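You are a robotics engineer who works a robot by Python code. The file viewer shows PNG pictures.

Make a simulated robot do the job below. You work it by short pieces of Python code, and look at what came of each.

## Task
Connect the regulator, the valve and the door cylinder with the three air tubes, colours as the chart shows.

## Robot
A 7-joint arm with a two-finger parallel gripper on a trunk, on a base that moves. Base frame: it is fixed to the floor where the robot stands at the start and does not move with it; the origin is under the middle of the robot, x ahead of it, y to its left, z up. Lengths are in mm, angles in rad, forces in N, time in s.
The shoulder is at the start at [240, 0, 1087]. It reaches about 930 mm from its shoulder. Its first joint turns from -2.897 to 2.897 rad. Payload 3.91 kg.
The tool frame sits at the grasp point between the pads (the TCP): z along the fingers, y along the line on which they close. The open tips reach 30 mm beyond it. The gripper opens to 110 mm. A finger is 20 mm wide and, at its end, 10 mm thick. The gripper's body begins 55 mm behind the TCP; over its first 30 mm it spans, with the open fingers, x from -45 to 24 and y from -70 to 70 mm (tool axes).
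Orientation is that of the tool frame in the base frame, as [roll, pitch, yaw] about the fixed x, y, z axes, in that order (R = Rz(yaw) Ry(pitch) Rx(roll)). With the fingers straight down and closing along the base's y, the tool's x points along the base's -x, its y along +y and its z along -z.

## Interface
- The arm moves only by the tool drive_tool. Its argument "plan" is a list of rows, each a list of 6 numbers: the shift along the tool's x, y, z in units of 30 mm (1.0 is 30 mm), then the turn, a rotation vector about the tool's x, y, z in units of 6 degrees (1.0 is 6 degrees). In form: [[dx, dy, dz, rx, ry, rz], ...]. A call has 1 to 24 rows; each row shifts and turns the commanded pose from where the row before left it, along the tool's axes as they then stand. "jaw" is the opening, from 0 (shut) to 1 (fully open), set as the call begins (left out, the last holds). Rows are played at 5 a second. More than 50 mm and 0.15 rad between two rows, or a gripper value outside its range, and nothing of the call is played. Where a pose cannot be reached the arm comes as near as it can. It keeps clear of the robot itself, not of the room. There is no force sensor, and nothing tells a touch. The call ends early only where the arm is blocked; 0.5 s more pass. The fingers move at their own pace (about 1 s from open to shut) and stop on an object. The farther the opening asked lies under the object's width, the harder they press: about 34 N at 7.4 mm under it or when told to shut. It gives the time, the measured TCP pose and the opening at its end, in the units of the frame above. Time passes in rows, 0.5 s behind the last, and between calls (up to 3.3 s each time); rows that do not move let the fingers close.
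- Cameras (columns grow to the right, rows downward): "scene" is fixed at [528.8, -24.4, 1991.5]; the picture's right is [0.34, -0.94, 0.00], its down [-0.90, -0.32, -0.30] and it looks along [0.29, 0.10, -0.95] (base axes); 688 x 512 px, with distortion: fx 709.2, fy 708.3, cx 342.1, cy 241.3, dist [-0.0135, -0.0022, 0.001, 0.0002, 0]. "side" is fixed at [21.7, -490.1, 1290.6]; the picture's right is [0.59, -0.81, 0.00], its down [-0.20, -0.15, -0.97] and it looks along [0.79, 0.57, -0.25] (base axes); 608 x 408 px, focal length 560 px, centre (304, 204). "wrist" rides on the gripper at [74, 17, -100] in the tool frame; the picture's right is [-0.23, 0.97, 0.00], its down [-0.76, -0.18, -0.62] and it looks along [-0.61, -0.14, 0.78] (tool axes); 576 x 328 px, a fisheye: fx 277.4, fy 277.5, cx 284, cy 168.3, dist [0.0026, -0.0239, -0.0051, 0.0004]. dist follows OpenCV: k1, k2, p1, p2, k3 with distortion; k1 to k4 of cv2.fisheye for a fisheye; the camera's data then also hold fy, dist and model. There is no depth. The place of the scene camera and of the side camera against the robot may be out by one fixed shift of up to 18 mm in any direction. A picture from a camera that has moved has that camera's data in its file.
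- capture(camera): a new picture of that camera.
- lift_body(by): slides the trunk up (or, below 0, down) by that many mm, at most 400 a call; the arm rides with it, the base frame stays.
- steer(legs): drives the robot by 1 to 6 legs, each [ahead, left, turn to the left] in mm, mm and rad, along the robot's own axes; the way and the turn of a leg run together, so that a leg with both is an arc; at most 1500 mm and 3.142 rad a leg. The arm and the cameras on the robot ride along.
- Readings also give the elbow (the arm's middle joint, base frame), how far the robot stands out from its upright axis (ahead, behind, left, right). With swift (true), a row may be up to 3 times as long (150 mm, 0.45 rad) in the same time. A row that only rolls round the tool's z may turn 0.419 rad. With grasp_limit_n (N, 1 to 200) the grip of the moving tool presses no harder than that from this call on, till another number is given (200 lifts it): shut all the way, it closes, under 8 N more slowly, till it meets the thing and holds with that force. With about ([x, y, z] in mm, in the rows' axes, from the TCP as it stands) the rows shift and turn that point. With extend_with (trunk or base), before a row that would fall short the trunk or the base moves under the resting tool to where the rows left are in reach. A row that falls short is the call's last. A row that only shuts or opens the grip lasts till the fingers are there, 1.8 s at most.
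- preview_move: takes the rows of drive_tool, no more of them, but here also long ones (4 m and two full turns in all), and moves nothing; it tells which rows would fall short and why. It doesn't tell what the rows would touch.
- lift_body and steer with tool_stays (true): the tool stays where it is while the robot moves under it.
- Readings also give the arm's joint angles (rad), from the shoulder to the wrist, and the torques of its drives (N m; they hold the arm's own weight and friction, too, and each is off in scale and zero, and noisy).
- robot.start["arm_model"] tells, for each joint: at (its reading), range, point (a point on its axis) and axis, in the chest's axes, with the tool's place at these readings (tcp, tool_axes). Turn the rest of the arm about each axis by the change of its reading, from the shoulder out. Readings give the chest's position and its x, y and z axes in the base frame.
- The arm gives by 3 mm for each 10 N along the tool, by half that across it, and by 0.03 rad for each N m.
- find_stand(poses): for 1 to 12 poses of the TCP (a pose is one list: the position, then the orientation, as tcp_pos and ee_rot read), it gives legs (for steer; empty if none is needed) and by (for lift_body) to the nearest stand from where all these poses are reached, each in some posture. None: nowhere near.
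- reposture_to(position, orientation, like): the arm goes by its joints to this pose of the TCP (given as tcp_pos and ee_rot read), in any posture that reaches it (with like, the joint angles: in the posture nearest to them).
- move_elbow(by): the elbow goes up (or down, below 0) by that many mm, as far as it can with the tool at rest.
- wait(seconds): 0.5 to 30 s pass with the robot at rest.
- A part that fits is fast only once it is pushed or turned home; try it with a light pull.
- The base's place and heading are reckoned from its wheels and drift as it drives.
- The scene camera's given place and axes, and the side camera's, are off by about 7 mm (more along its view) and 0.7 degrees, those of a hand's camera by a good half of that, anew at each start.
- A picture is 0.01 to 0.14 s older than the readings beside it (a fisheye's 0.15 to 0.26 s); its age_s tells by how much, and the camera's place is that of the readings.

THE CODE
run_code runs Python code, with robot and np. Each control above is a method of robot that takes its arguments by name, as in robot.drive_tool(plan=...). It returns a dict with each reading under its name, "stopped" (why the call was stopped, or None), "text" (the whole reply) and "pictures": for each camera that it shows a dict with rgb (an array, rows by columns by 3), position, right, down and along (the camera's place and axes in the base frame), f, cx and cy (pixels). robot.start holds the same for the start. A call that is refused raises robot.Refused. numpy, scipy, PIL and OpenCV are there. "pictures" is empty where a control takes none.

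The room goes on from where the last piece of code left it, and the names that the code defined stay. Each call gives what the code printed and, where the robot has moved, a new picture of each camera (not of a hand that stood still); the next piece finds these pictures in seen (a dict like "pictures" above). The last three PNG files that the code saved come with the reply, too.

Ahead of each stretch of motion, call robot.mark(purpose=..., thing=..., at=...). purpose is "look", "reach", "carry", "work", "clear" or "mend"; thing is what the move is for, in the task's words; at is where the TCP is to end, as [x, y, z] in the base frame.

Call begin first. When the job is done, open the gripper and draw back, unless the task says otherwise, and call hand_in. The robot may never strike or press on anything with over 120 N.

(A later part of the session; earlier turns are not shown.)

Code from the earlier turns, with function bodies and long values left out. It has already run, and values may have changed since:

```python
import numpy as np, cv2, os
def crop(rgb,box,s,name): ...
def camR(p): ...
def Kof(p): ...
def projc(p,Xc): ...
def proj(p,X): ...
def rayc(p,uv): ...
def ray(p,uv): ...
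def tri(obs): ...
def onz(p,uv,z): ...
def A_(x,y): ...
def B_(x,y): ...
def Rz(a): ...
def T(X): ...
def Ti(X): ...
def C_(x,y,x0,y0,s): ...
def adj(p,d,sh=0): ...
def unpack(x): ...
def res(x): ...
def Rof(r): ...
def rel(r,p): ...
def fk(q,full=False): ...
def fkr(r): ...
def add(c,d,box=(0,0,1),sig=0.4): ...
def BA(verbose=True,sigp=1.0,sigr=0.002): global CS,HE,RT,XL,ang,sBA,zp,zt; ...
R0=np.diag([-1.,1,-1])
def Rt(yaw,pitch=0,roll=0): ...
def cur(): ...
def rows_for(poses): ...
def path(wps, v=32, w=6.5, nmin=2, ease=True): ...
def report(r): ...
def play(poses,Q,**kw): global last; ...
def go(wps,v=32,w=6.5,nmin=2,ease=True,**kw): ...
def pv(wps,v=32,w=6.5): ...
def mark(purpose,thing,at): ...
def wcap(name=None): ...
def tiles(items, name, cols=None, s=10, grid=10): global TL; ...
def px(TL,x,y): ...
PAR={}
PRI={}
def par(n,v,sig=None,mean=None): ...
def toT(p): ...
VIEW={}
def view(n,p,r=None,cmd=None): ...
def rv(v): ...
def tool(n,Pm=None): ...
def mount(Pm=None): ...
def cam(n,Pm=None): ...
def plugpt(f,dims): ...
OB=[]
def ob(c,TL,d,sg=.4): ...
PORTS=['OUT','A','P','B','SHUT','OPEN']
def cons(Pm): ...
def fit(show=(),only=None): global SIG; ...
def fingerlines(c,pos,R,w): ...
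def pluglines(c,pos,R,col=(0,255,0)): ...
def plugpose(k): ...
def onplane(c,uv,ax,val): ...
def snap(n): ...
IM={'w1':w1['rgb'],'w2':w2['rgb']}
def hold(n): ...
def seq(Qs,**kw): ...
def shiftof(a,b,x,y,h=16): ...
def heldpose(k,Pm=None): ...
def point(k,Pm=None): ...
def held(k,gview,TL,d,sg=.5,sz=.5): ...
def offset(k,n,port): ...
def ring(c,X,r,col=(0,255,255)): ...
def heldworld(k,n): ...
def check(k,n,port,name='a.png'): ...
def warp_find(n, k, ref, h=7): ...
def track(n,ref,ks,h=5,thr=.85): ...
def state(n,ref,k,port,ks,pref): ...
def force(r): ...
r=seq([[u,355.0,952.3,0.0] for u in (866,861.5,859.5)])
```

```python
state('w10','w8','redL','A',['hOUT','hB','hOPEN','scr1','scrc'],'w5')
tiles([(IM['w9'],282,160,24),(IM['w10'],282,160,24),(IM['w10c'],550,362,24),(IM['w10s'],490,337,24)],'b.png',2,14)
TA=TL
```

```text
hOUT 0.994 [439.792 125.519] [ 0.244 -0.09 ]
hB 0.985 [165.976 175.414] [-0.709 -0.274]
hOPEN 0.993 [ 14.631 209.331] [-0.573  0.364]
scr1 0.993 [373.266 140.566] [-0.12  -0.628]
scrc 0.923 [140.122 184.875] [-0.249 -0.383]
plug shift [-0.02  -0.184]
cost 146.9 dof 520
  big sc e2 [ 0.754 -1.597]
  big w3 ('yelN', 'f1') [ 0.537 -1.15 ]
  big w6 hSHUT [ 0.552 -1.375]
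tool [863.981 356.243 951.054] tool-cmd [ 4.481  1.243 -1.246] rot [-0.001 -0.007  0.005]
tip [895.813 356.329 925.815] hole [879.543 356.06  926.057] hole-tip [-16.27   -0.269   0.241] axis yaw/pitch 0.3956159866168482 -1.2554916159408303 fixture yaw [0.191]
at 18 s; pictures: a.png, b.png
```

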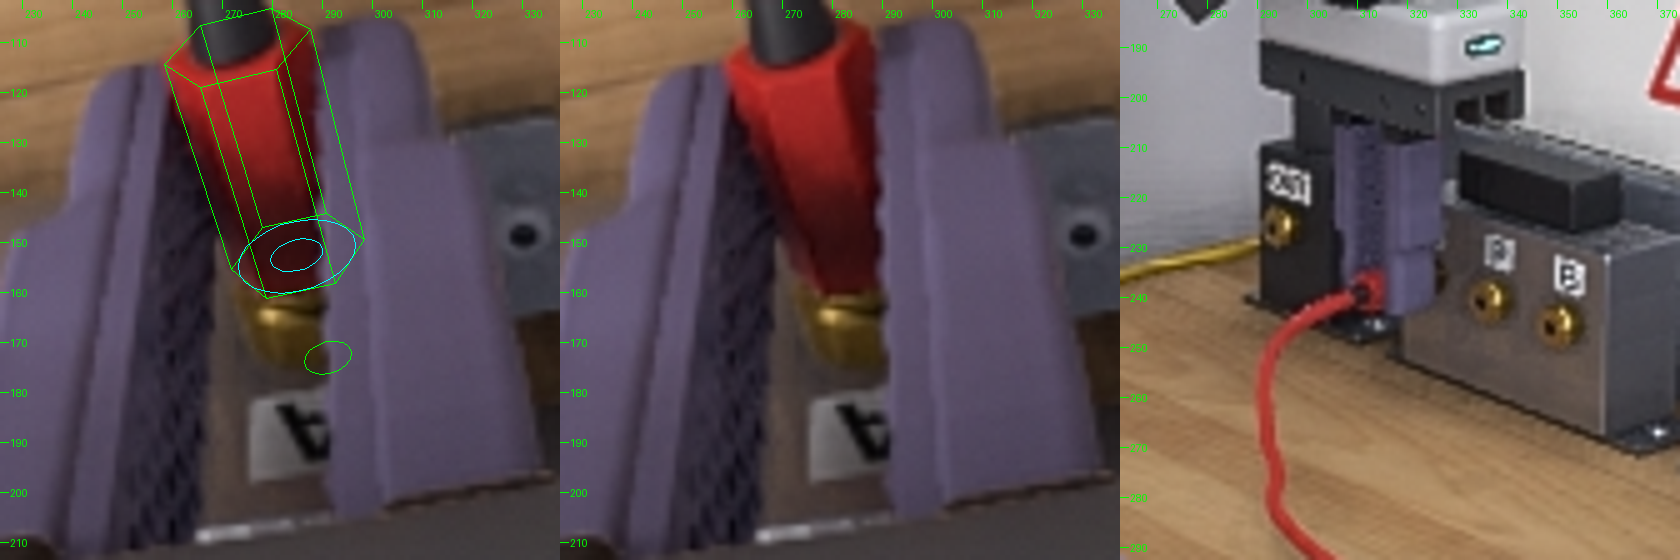

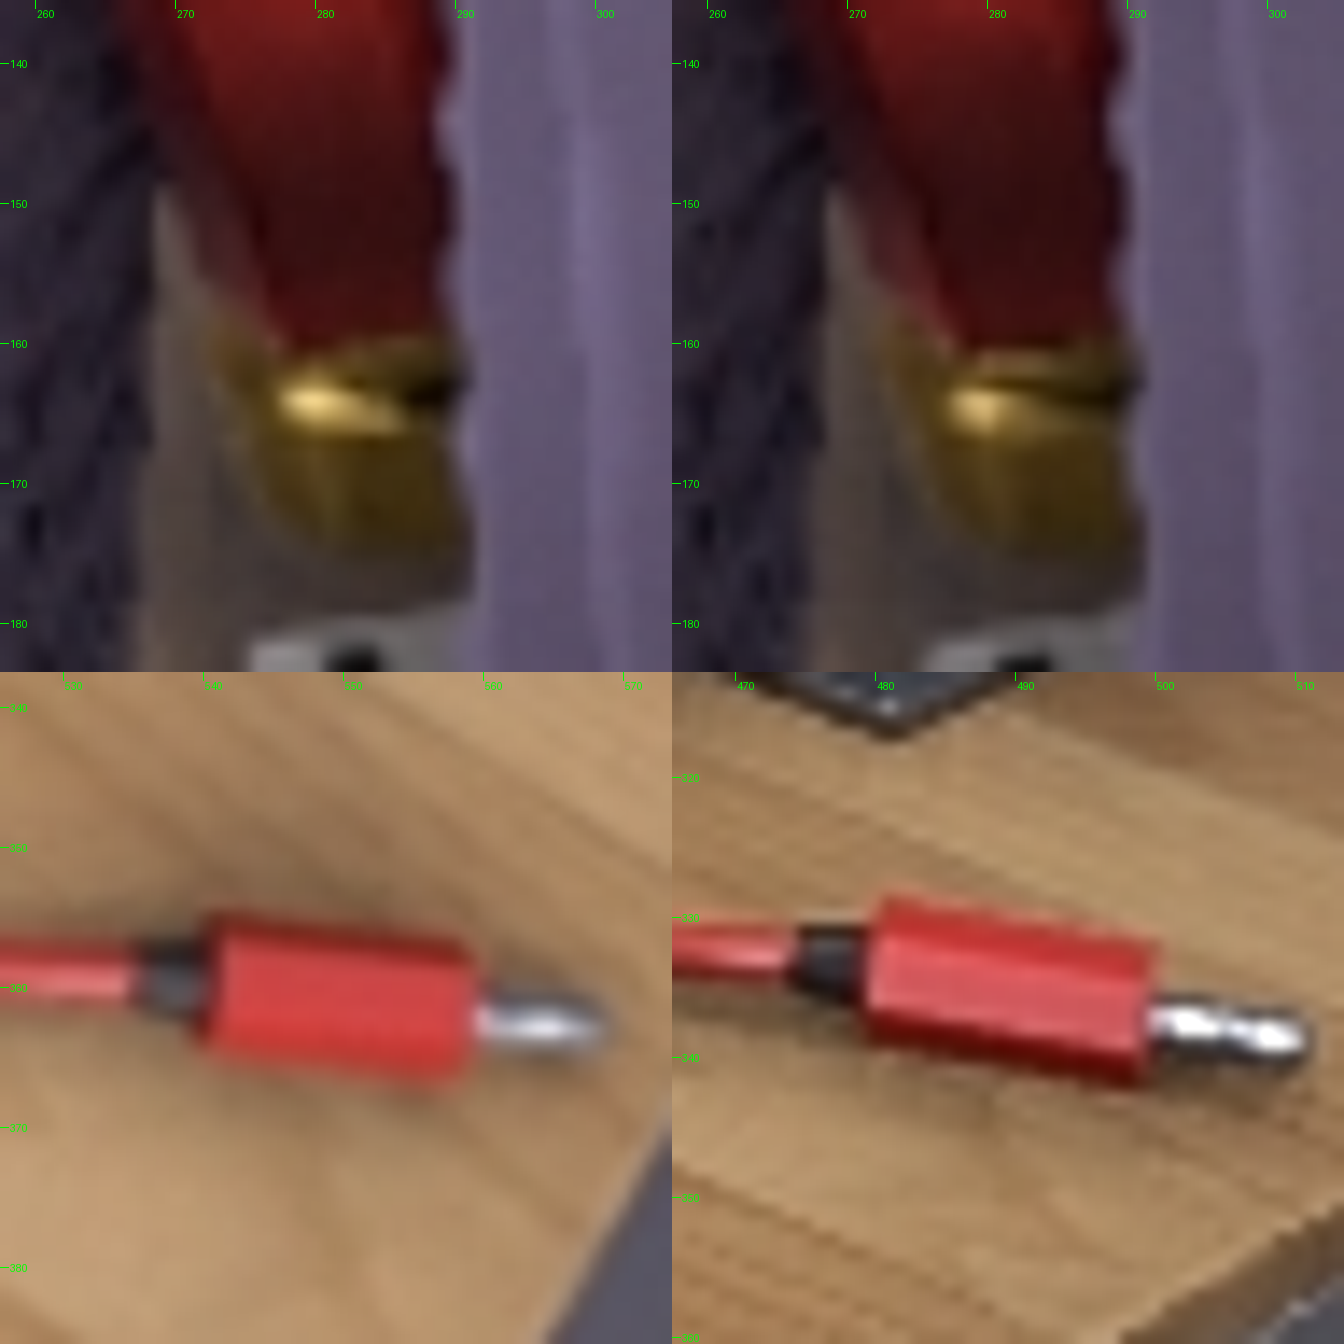

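```python
def plugobs(k,g0,lst,only=True):
    par('G_'+k,g0,[40,40,30])
    for c,TL_,d,sg in lst: ob(c,TL_,{(k,f):xy for f,xy in d.items()},sg)
    fit(['G_'+k],only=['G_'+k])
plugobs('redR2',[830,-60,-60],[('sc',TA,{'c':(338,1003),'tip':(612,1030)},.5),('sd',TA,{'c':(1011,992),'tip':(1310,1040)},.5)])
Xm,e=tri([(cam('sc'),C_(575,892,400,120,3)),(cam('w0'),C_(215,655,30,140,7))]);print('machine top edge',Xm,e)
print(PAR['G_redR'])
```

```text
cost 147.9 dof 534
  big sc e2 [ 0.754 -1.597]
  big w3 ('yelN', 'f1') [ 0.537 -1.15 ]
  big w6 hSHUT [ 0.552 -1.375]
G_redR2 [842.287 -68.657 -60.657] +- [0.655 0.469 1.909]
machine top edge [ 797.483 -156.446  910.553] [array([0.077, 0.477]), array([0.17, 0.15])]
[826.352 -42.893 -89.984]
at 18 s; pictures: none, as the robot has not moved
```

```python
def release(u,jaw,thing):
    c=cur();mark('clear',thing,[u,c[1],c[2]])
    return seq([[u,c[1],c[2],c[3]]]*2,jaw=jaw)
r=release(863,0.32,'red air tube at valve port A')
g=PAR['G_redR2'];yw=g[2];dirv=np.array([np.cos(np.radians(yw)),np.sin(np.radians(yw))])
tgt=g[:2]-1.2*dirv-PAR['cmdoff'][:2]
mark('reach','red air tube, right plug',[*tgt,909])
if r['gripper_width']>24:
    wp=[[860,354,980,0],[835,290,1003,-8],[825,40,995,-48],[tgt[0]-1,tgt[1]+8,962,yw+1],[*tgt,938,yw]]
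    r=go(wp,v=38)
```

```text
t 18.4 stopped None cmd [863.  355.  952.3   0. ] tcp [863.494 355.277 953.6  ] fk [864.464 356.741 952.717] rot err [-0.005 -0.002  0.004] w 35.4
  q [-1.3, 1.772, 1.576, 1.667, -1.765, -1.546, -0.45] tau [-0.21, 17.08, -8.32, -1.76, -0.04, 0.01, -0.07] elbow [ 526.865  483.357 1157.2  ] chest z 1087.6
t 21.8 stopped None cmd [840.685 -68.72  938.    -60.657] tcp [842.712 -68.088 937.3  ] fk [842.603 -67.926 936.982] rot err [ 0.003  0.004 -0.005] w 35.4
  q [-0.483, 1.77, 1.604, 1.682, -1.766, -1.52, -0.227] tau [-0.75, 16.47, -8.77, -1.05, 0.05, 0.05, -0.11] elbow [ 706.403  266.622 1155.3  ] chest z 1084.6
at 22 s; pictures: scene, wrist, side
```

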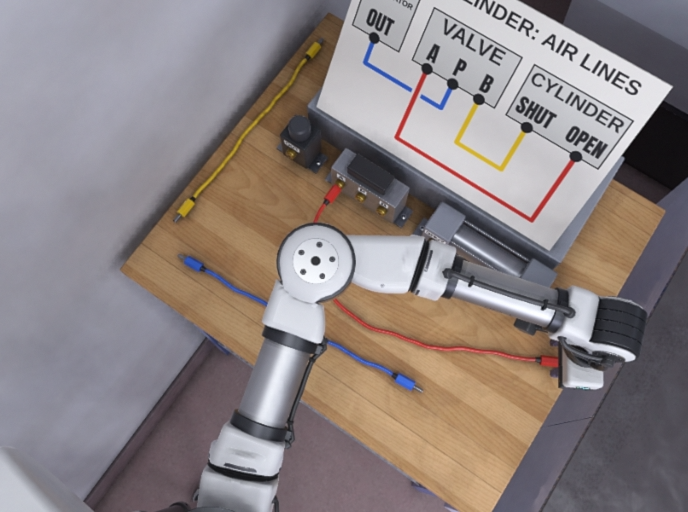

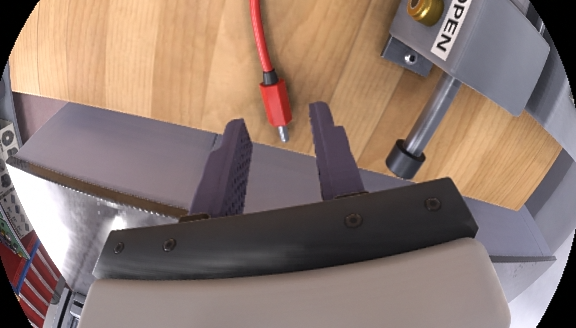

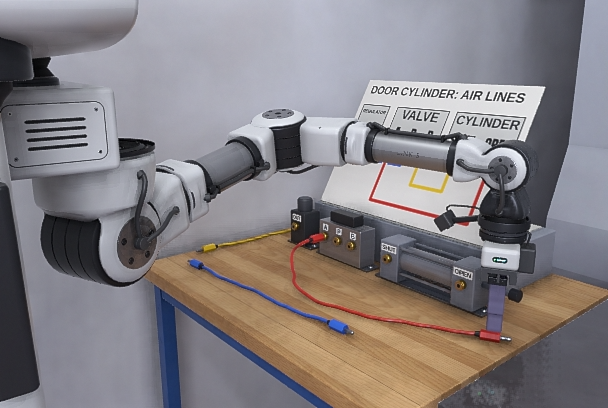

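```python
def pshow(n,k,marks=()):
    im=IM[n];c=cam(n);q=proj(c,plugpose(k)[0])[0]
    it=[(im,*q,44),(im,*q,44,pluglines(c,*plugpose(k)))]
    A=tiles(it,'a.png',2,10)
    B=tiles([(im,*proj(c,point(m))[0],16,[(proj(c,point(m)),(0,255,255))]) for m in marks],'b.png',4,12,5) if marks else None
    return A,B
im=snap('w11');print(tool('w11')[0],{k:proj(cam('w11'),point(k))[0] for k in['hOPEN','hSHUT','scr3']})
TA,TB=pshow('w11','redR2',['hOPEN','scr3'])
```

```text
[843.447 -67.653 937.006] {'hOPEN': array([417.077,   9.704]), 'hSHUT': array([ 450.038, -137.726]), 'scr3': array([411.19 ,  66.397])}
at 22 s; pictures: a.png, b.png
```

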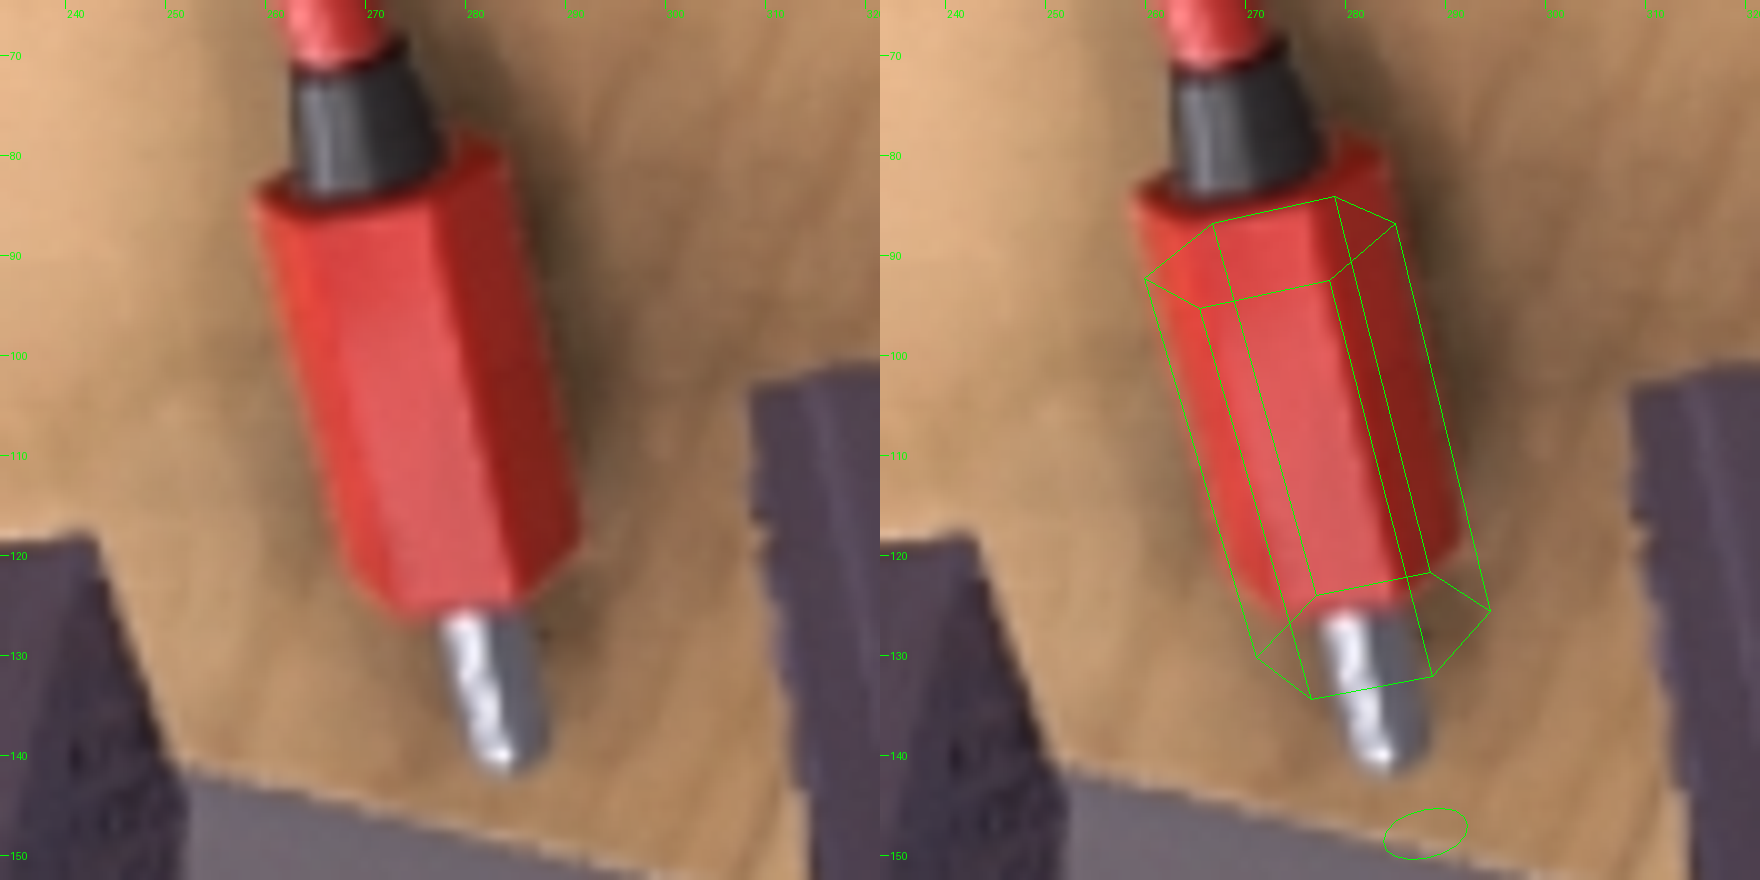

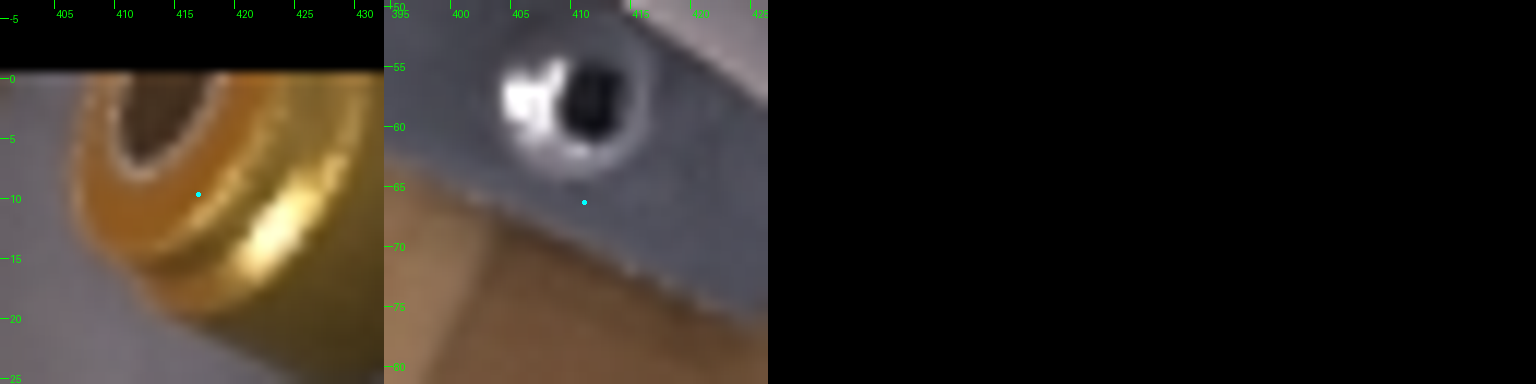

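```python
import time
ob('w11',TA,{('redR2',f):xy for f,xy in dict(r3=(251,193),r2=(303,221),r1=(431,200),r0=(503,150),f0=(585,540),f1=(520,601),f2=(402,620),f3=(352,572),tiptop=(513,775)).items()},.45)
ob('w11',TB,{'scr3':(590,100)},.4);ob('w11',TB,{'hOPEN':(168,82)},.8)
OB[:]=[o for o in OB if not(o[0] in('w8','w9','w10')) and not(o[0]=='w6' and o[1]=='hSHUT')]
for n in('w8','w9','w10'): VIEW.pop(n);PAR.pop('v_'+n);PRI.pop('v_'+n)
t0=time.time();fit(['he','zt','dims','cmdoff','dang','G_redR2','H_redL','v_w11']+['L_h'+k for k in PORTS]);print(time.time()-t0)
def intool(n,k):
    tp,tR=tool(n);p,R=plugpose(k);print('tool',tp,'tool-cmd',tp-cur()[:3],'plug in tool',tR.T@(p-tp),'tip clearance',tp[2]-30-PAR['zt'],'heading diff',PAR['G_'+k][2]-cur()[3]);return p-tp
intool('w11','redR2');d=offset('redL','w7','A')
```

```text
cost 100.8 dof 303
  big sc e2 [ 0.748 -1.568]
  big tool ('fing', 1, -1, 68.2) [0.579 0.926]
  big w3 ('yelN', 'f1') [ 0.476 -1.16 ]
he [ 2.381  3.816 -6.317 -0.    -0.003  0.002] +- [0.385 0.279 0.869 0.001 0.002 0.001]
zt [878.563] +- [1.003]
dims [27.866 13.605 16.237  5.901] +- [0.161 0.126 0.23  0.453]
cmdoff [ 1.021  1.191 -0.404] +- [0.387 0.351 0.403]
dang [-0.001] +- [0.001]
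G_redR2 [839.705 -64.161 -62.526] +- [0.557 0.654 0.352]
H_redL [-0.724 -0.031 23.748  0.048  0.023 -0.   ] +- [0.526 0.182 1.023 0.024 0.012 0.006]
v_w11 [ 0.072 -0.237  1.162 -0.001 -0.    -0.   ] +- [0.5   0.474 0.554 0.002 0.002 0.002]
L_hOUT [878.904 451.866 926.409] +- [0.482 0.39  0.988]
L_hA [878.823 356.797 926.404] +- [0.531 0.752 0.998]
L_hP [878.792 317.125 926.42 ] +- [0.528 0.714 0.998]
L_hB [878.597 276.539 926.412] +- [0.472 0.387 0.988]
L_hSHUT [878.717 182.136 926.409] +- [0.514 0.515 0.989]
L_hOPEN [878.569  22.047 926.411] +- [0.605 0.584 0.993]
14.249487161636353
tool [843.519 -67.89  938.168] tool-cmd [2.834 0.83  0.168] plug in tool [ 4.958 -1.347 52.822] tip clearance [29.605] heading diff -1.8691397876828475
tip [884.038 356.633 926.139] hole [878.823 356.797 926.404] hole-tip [-5.215  0.163  0.265] axis yaw/pitch 0.2610853008239459 -1.5518646909042295 fixture yaw [-0.053]
at 22 s; pictures: none, as the robot has not moved
```

```python
def grasp(k,thing,off,z=909.3,back=1.2,v=14):
    g=PAR['G_'+k];yw=g[2];dirv=np.array([np.cos(np.radians(yw)),np.sin(np.radians(yw))]);t=g[:2]-back*dirv-np.array(off)
    mark('reach',thing,[*t,z]);c=cur()
    r=go([[*(t+.15*(c[:2]-t)),z+.45*(c[2]-z),yw],[*t,z,yw]],v=v)
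    r=seq([[*t,z,yw]]*2,jaw=0.0);return r
r=grasp('redR2','red air tube, right plug',[2.2,.9])
```

```text
t 23.1 stopped None cmd [836.951 -63.996 909.3   -62.526] tcp [838.941 -62.468 910.5  ] fk [838.07  -61.914 909.655] rot err [0.001 0.001 0.001] w 35.4
  q [-0.501, 1.728, 1.632, 1.717, -1.719, -1.491, -0.204] tau [0.79, 15.72, -8.01, -1.4, 0.0, 0.19, -0.09] elbow [ 705.299  272.33  1140.8  ] chest z 1084.7
t 24.0 stopped None cmd [836.951 -63.996 909.3   -62.526] tcp [838.483 -62.693 910.5  ] fk [837.461 -62.802 910.188] rot err [0.001 0.001 0.001] w 14.9
  q [-0.501, 1.728, 1.63, 1.719, -1.719, -1.491, -0.204] tau [-0.57, 15.93, -7.48, -1.47, 0.12, -0.01, -0.02] elbow [ 708.766  274.08  1140.3  ] chest z 1084.6
at 24 s; pictures: scene, wrist, side
```

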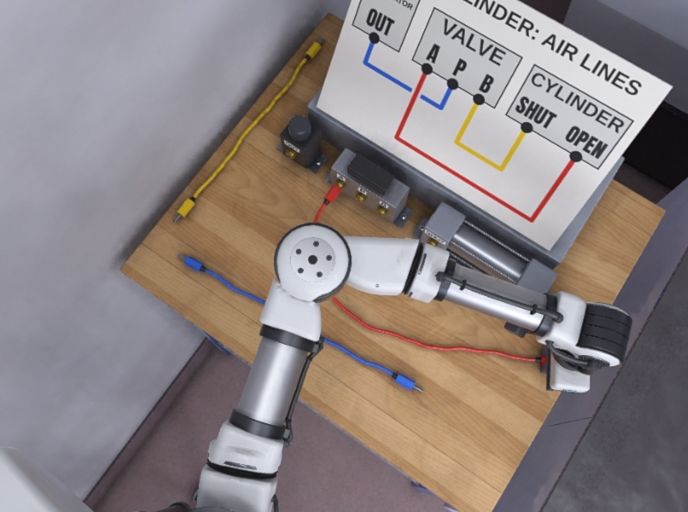

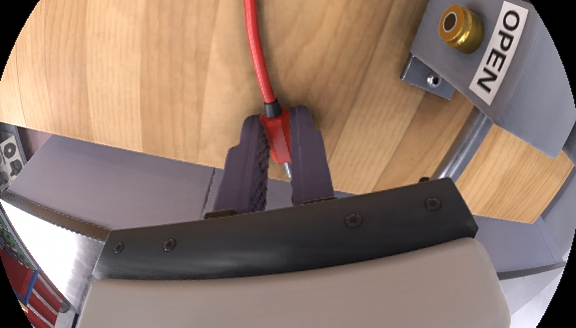

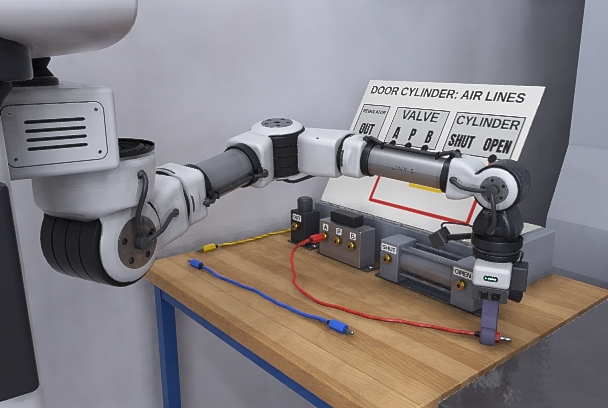

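```python
im=snap('w12')
TC=tiles([(im,278,136,44),(IM['w5'],278,136,44)],'a.png',2,10)
TB=tiles([(im,*proj(cam('w12'),point(m))[0],16,[(proj(cam('w12'),point(m)),(0,255,255))]) for m in['hOPEN','scr3']],'b.png',2,14,5)
```

```text
at 24 s; pictures: a.png, b.png
```

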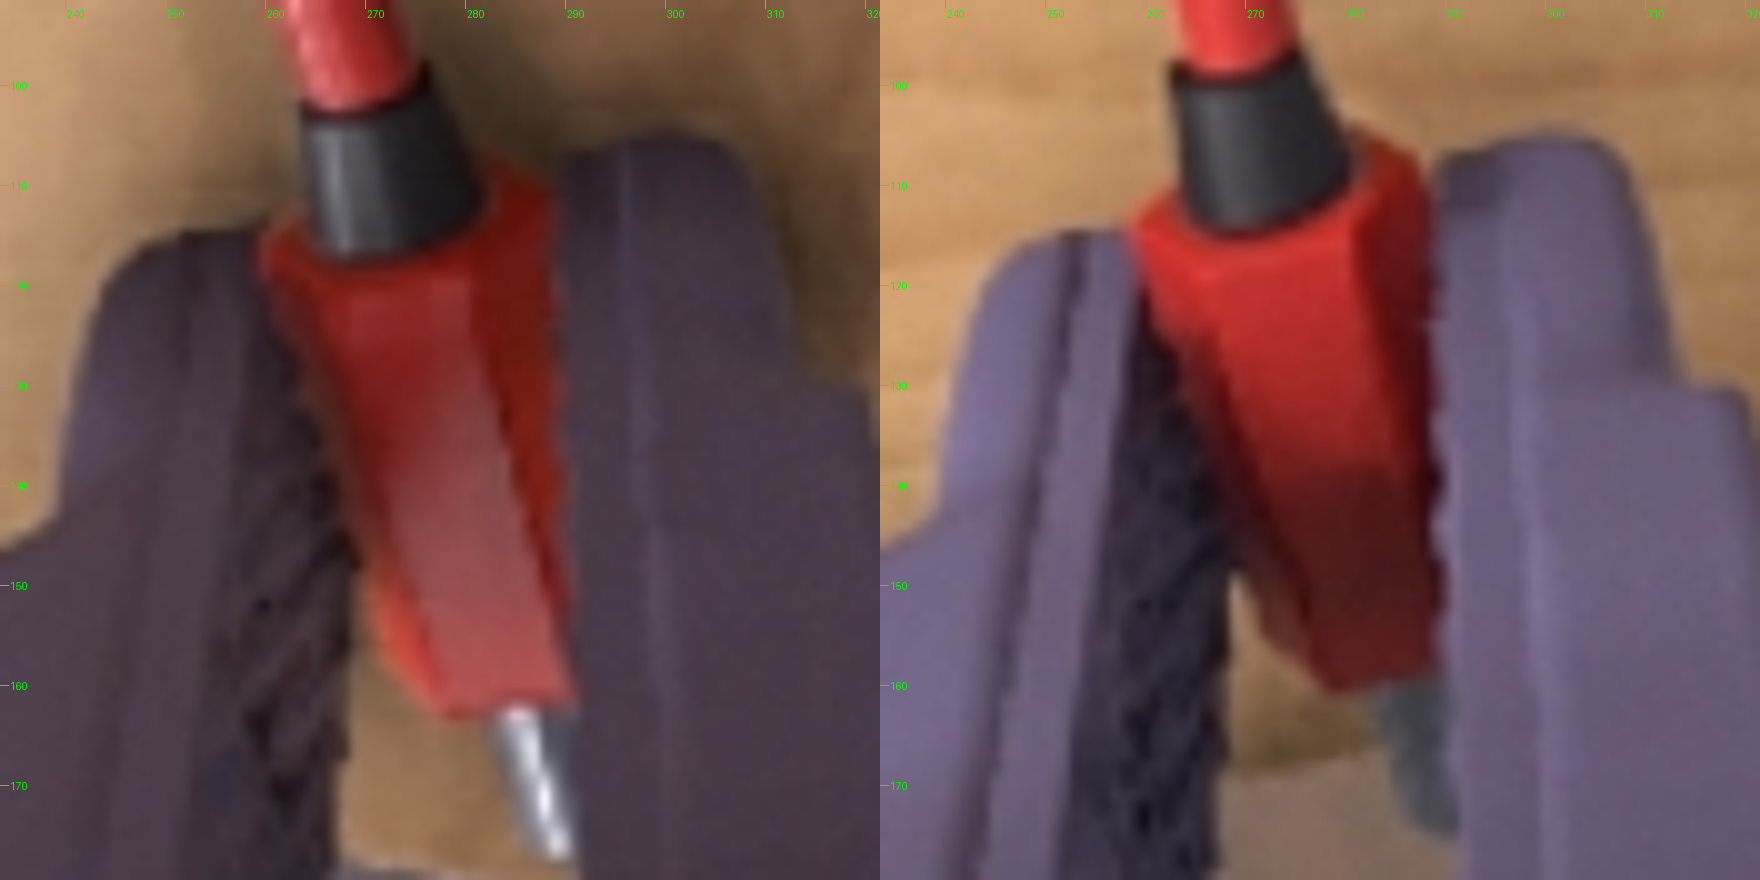

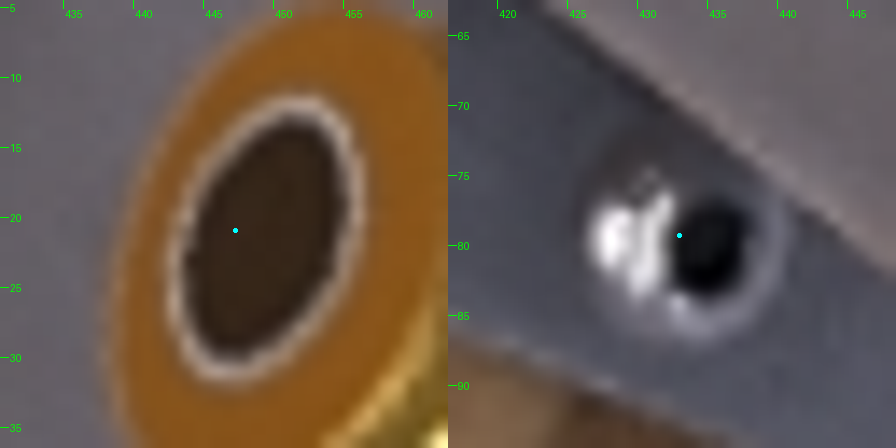

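```python
ob('w12',TB,{'hOPEN':(266,238),'scr3':(707,247)},.3)
held('redR','w12',TC,{'r3':(258,254),'r2':(325,290),'r1':(470,268),'r0':(552,195),'f2':(446,721),'f3':(385,655),'tiptop':(575,862)})
fit(['zt','H_redR','H_redL','v_w12','L_hOPEN','cmdoff'])
def pre(k,port,gap,off):
    p,R=heldpose(k);tip=p+R@plugpt('tip',PAR['dims']);return PAR['L_h'+port]-[gap,0,0]-R0@tip-np.array(off)
t=pre('redR','OPEN',4.5,[1.5,1.2,-.4]);print(t,pre('redL','A',0,[1,1.2,-.9]))
mark('carry','red air tube to cylinder port OPEN',t)
r=go([[830,-58,935,-57],[812,-12,953,-24],[822,t[1]-2,t[2]+.3,-3],[*t,0]],v=22,w=6.5)
```

```text
cost 105.5 dof 325
  big sc e2 [ 0.747 -1.563]
  big tool ('fing', 1, -1, 68.2) [0.549 0.917]
  big w3 ('yelN', 'f1') [ 0.481 -1.155]
zt [878.687] +- [0.933]
H_redR [-2.605 -0.099 23.962 -0.023  0.007  0.009] +- [0.55  0.183 1.011 0.025 0.013 0.006]
H_redL [-0.74  -0.014 23.716  0.048  0.022 -0.001] +- [0.521 0.176 0.98  0.024 0.012 0.006]
v_w12 [-0.415 -0.145 -0.504 -0.     0.001  0.   ] +- [0.413 0.375 0.463 0.002 0.002 0.002]
L_hOPEN [878.743  22.112 926.544] +- [0.517 0.43  0.946]
cmdoff [ 1.078  1.241 -0.238] +- [0.358 0.329 0.377]
[839.999  21.275 951.105] [846.988 355.651 951.815]
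t 27.0 stopped None cmd [839.999  21.275 951.105   0.   ] tcp [841.129  23.068 951.3  ] fk [841.814  23.757 951.99 ] rot err [ 0.002  0.001 -0.002] w 14.9
  q [-0.721, 1.852, 1.611, 1.813, -1.836, -1.464, -1.164] tau [-0.31, 15.84, -8.62, -2.33, 0.01, 0.01, -0.11] elbow [ 668.433  340.133 1184.4  ] chest z 1086.7
at 27 s; pictures: scene, wrist, side
```

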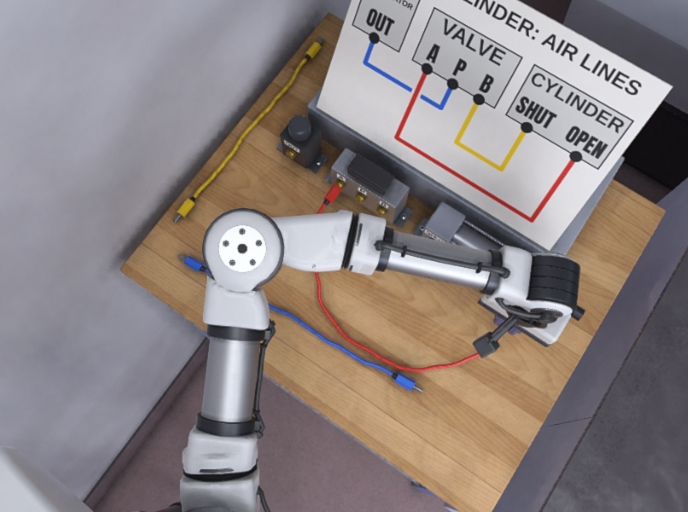

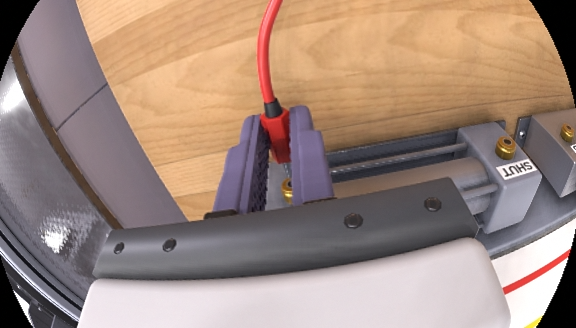

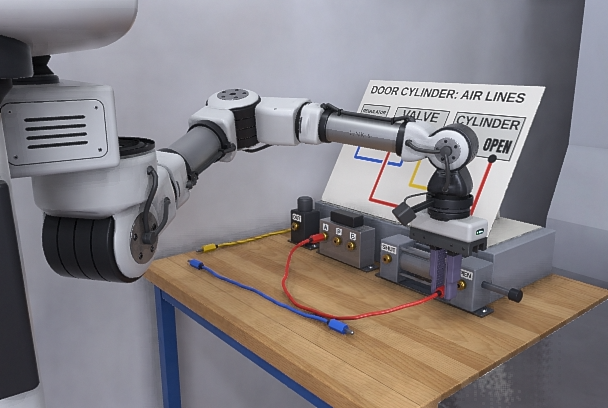

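```python
im=snap('w13')
def lshow(n,marks,name='c.png'):
    marks=[m for m in marks if 0<proj(cam(n),point(m))[0][0]<576 and 0<proj(cam(n),point(m))[0][1]<328];print(marks)
    return tiles([(IM[n],*proj(cam(n),point(m))[0],14,[(proj(cam(n),point(m)),(0,255,255))]) for m in marks],name,4,14,5)
print('plug shift',shiftof(IM['w12'],im,274,118,12))
offset('redR','w13','OPEN');check('redR','w13','OPEN');TB=lshow('w13',['scr3','hSHUT','hB','hP','hOUT'])
```

```text
plug shift [-5.073 -1.778]
tip [874.738  23.104 927.473] hole [878.743  22.112 926.544] hole-tip [ 4.005 -0.992 -0.929] axis yaw/pitch -0.42398124246040175 -0.45407056789406625 fixture yaw [-0.029]
['scr3', 'hSHUT', 'hB']
at 27 s; pictures: a.png, b.png, c.png
```

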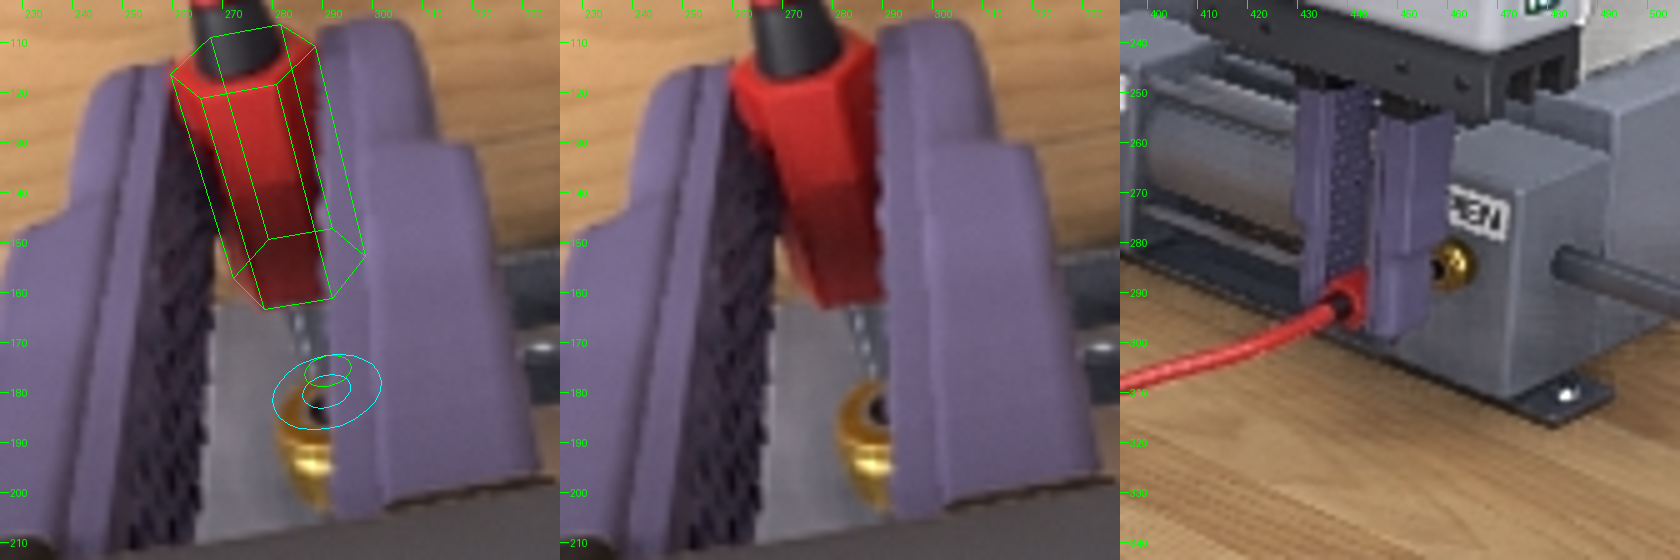

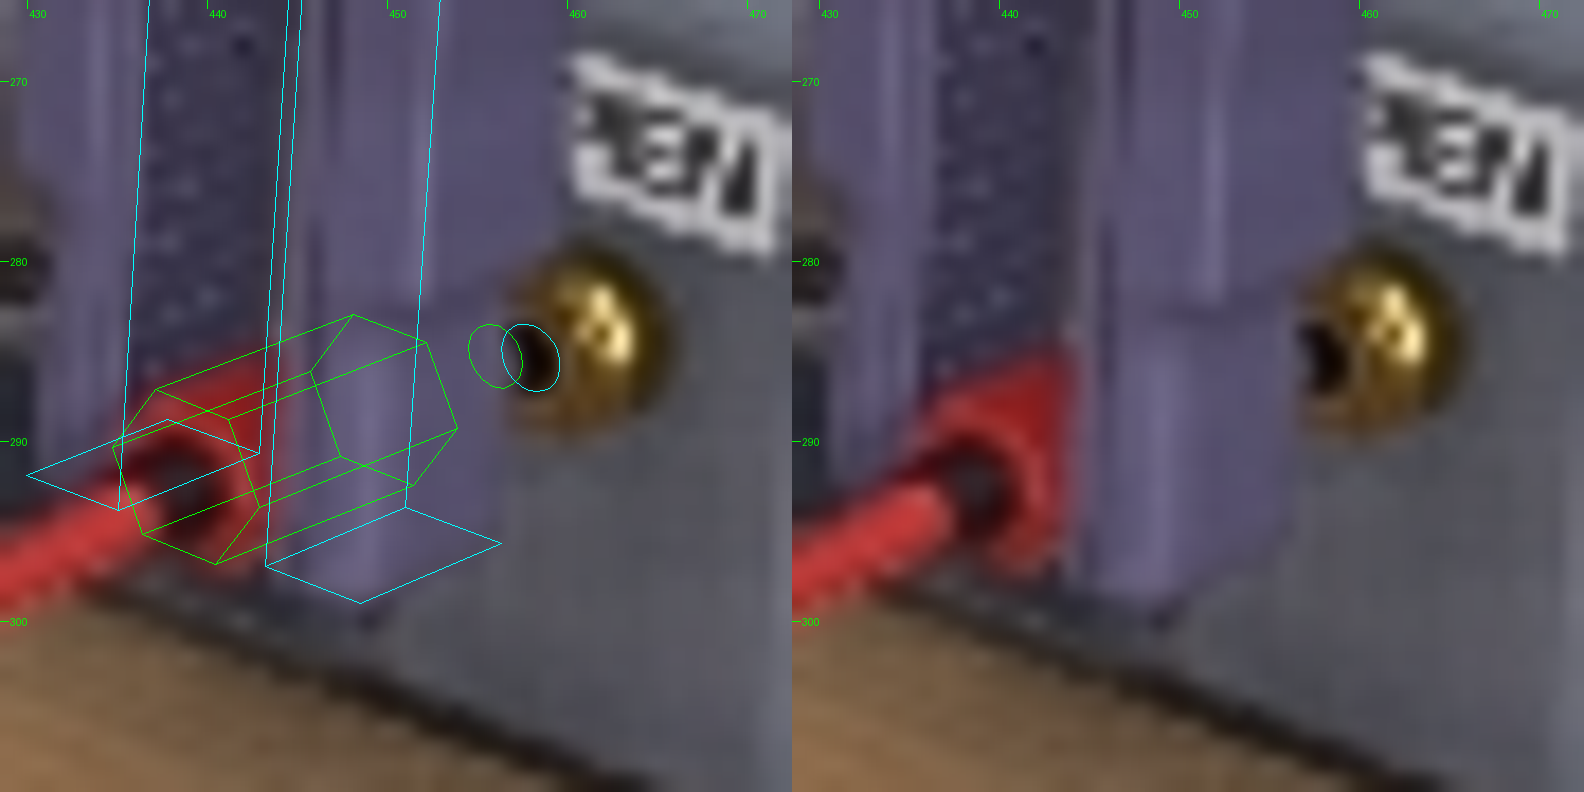

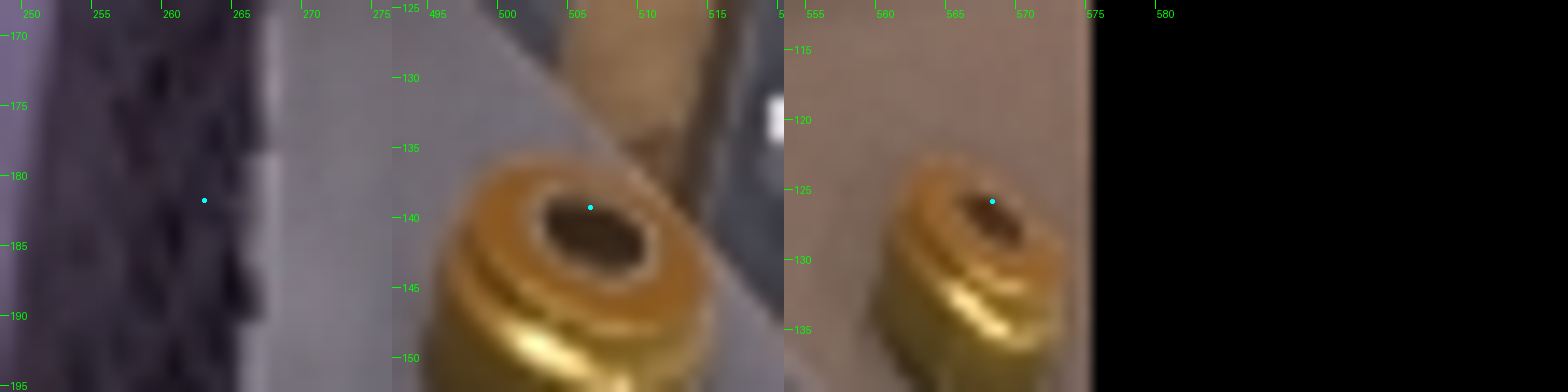

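```python
ob('w13',TB,{'hSHUT':(595,236),'hB':(993,222)},.25)
TC=tiles([(IM['w13'],286,178,16),(IM['w5'],288,186,16),(IM['w6'],286,174,16)],'a.png',3,18,5)
OB.append(('w13','hOPEN',np.array([291.9,182.7]),.5))
fit(['v_w13','H_redR','L_hOPEN']);print(tool('w13')[0]-cur()[:3]);d=offset('redR','w13','OPEN');check('redR','w13','OPEN','c.png')
```

```text
cost 109.3 dof 334
  big sc e2 [ 0.748 -1.57 ]
  big tool ('fing', 1, -1, 68.2) [0.505 0.909]
  big w3 ('yelN', 'f1') [ 0.483 -1.156]
v_w13 [-1.042 -0.273 -0.685  0.001  0.    -0.   ] +- [0.429 0.366 0.442 0.002 0.002 0.002]
H_redR [-2.621 -0.094 23.942 -0.023  0.006  0.008] +- [0.54  0.181 1.009 0.025 0.013 0.006]
L_hOPEN [879.061  22.21  926.8  ] +- [0.483 0.368 0.912]
[ 0.985  1.94  -0.113]
tip [873.712  22.866 926.802] hole [879.061  22.21  926.8  ] hole-tip [ 5.35  -0.656 -0.002] axis yaw/pitch -0.4018401731978891 -0.4606875207941107 fixture yaw [0.016]
at 27 s; pictures: a.png, c.png, b.png
```

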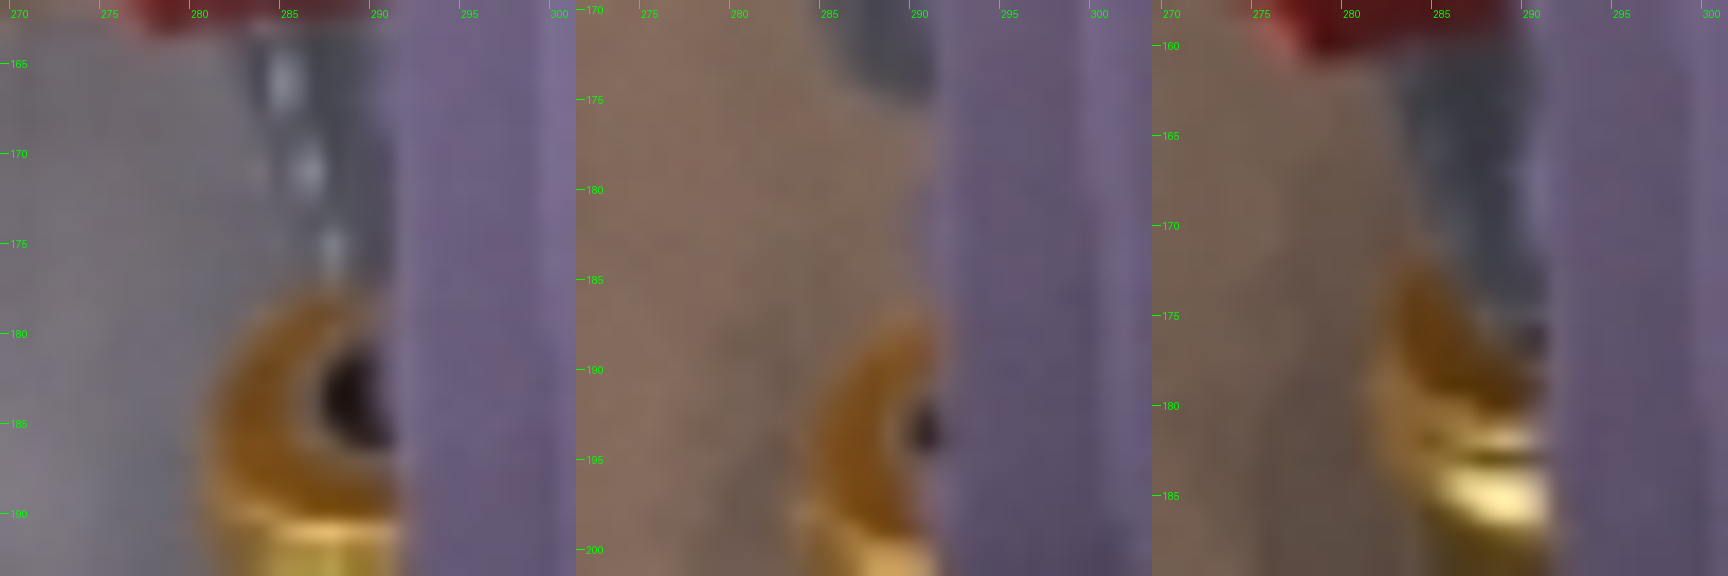

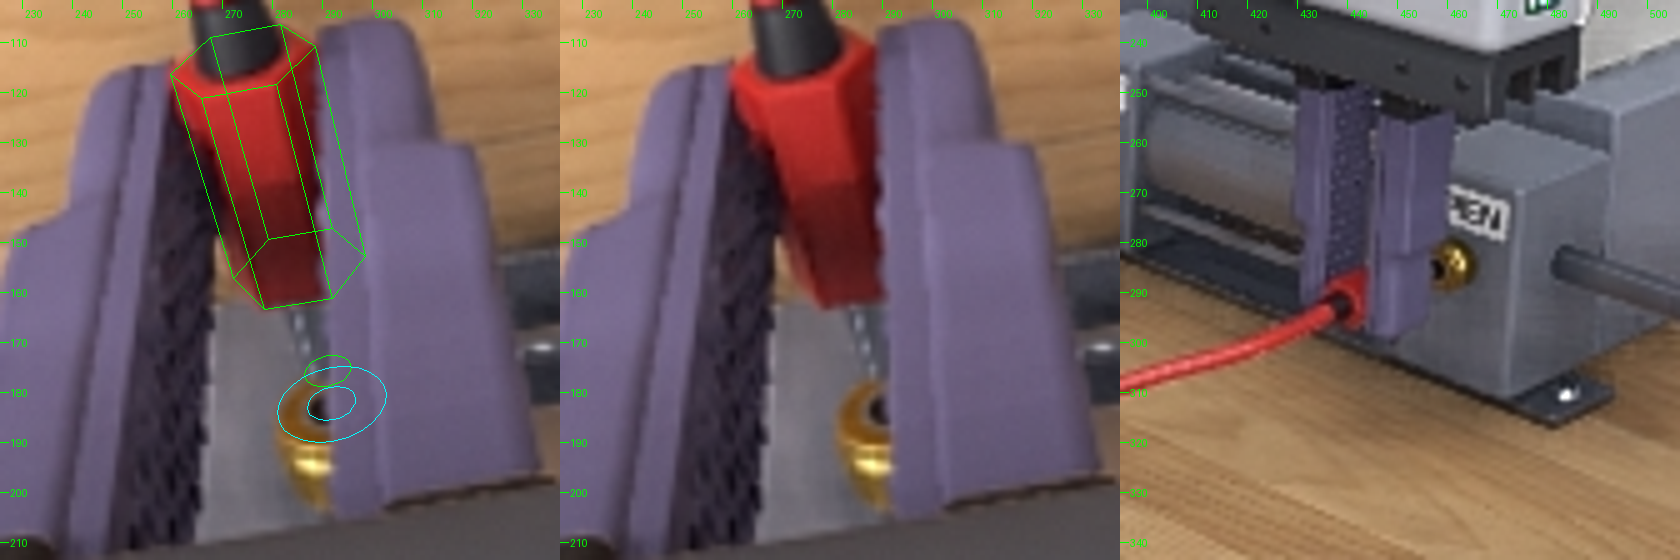

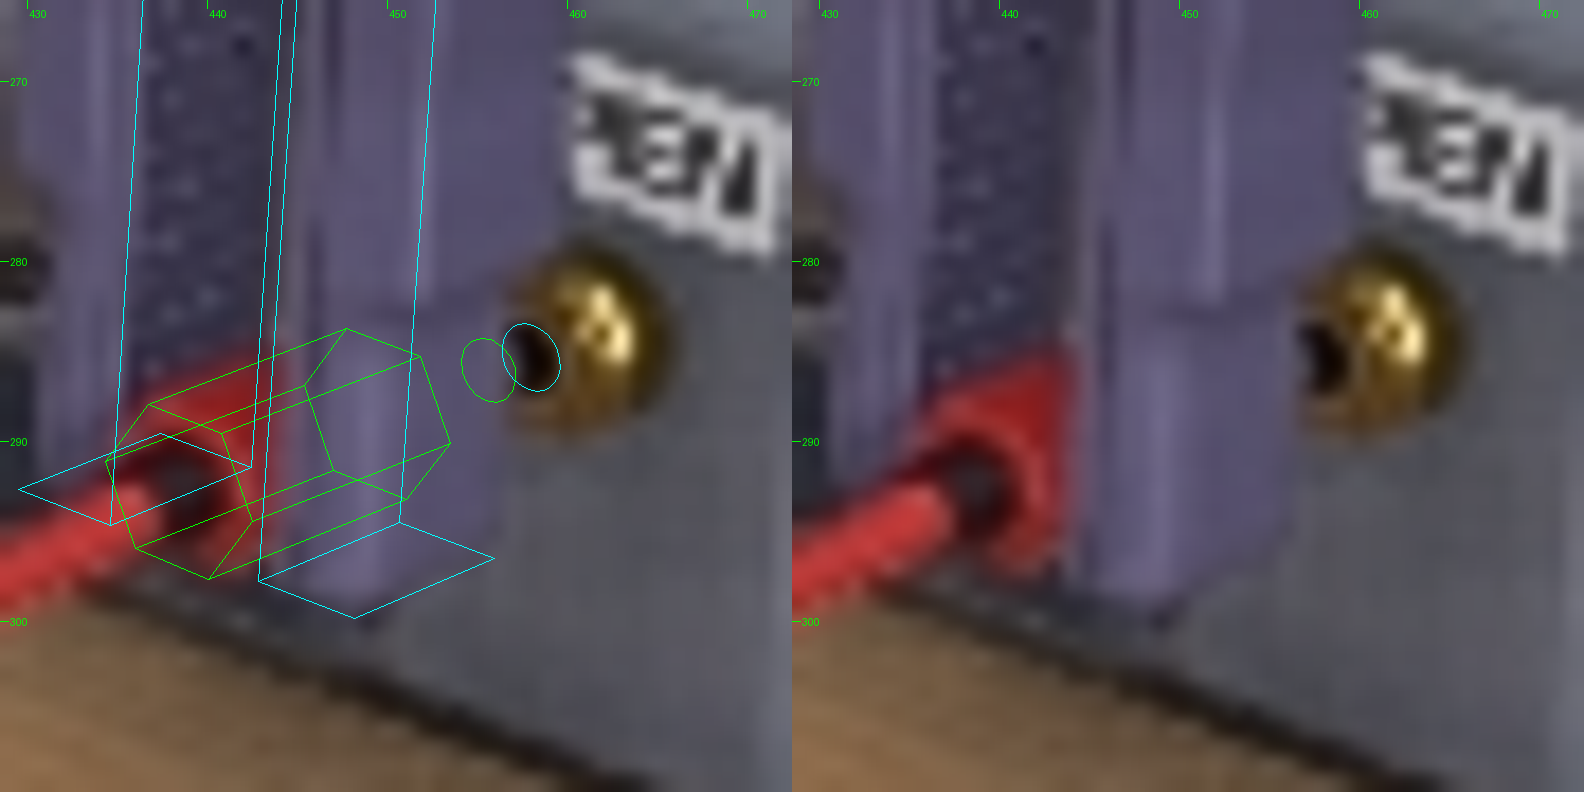

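```python
def insert(d,thing,extra=7.8,depth=16.3):
    c=cur();v,z,yw=c[1]+d[1],c[2]+d[2],c[3];u0=c[0]+d[0];home=u0+depth
    mark('work',thing,[home,v,z])
    us=[c[0]+.35*d[0],u0-.5,u0+2.2,u0+5,u0+7.5]
    r=seq([[u,v,z,yw] for u in us]);f=force(r);print('force',f)
    if f[0]>10 or r['stopped']: print('NOT ENTERED');return None
    r=seq([[u,v,z,yw] for u in (u0+11,u0+15,home+2.5,home+5.5,home+extra)]);print('force',force(r))
    return home
home=insert([5.35,-.45,-.2],'red air tube into cylinder port OPEN')
```

```text
t 28.2 stopped None cmd [852.849  20.825 950.905   0.   ] tcp [853.387  22.5   951.3  ] fk [853.403  22.654 950.702] rot err [ 0.001  0.006 -0.001] w 14.9
  q [-0.698, 1.84, 1.618, 1.763, -1.833, -1.478, -1.138] tau [-0.13, 16.96, -8.65, -2.3, 0.5, 0.65, -0.04] elbow [ 672.654  332.046 1180.5  ] chest z 1086.8
force [ 3.172 -1.642]
t 29.5 stopped None cmd [869.449  20.825 950.905   0.   ] tcp [863.087  21.044 951.7  ] fk [862.238  22.076 951.55 ] rot err [-0.001  0.021 -0.   ] w 14.9
  q [-0.675, 1.84, 1.635, 1.712, -1.848, -1.485, -1.103] tau [-1.43, 18.17, -9.98, -9.06, 3.91, 2.83, 0.13] elbow [ 673.518  324.515 1183.4  ] chest z 1088.4
force [20.783 -3.304]
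at 30 s; pictures: scene, wrist, side
```

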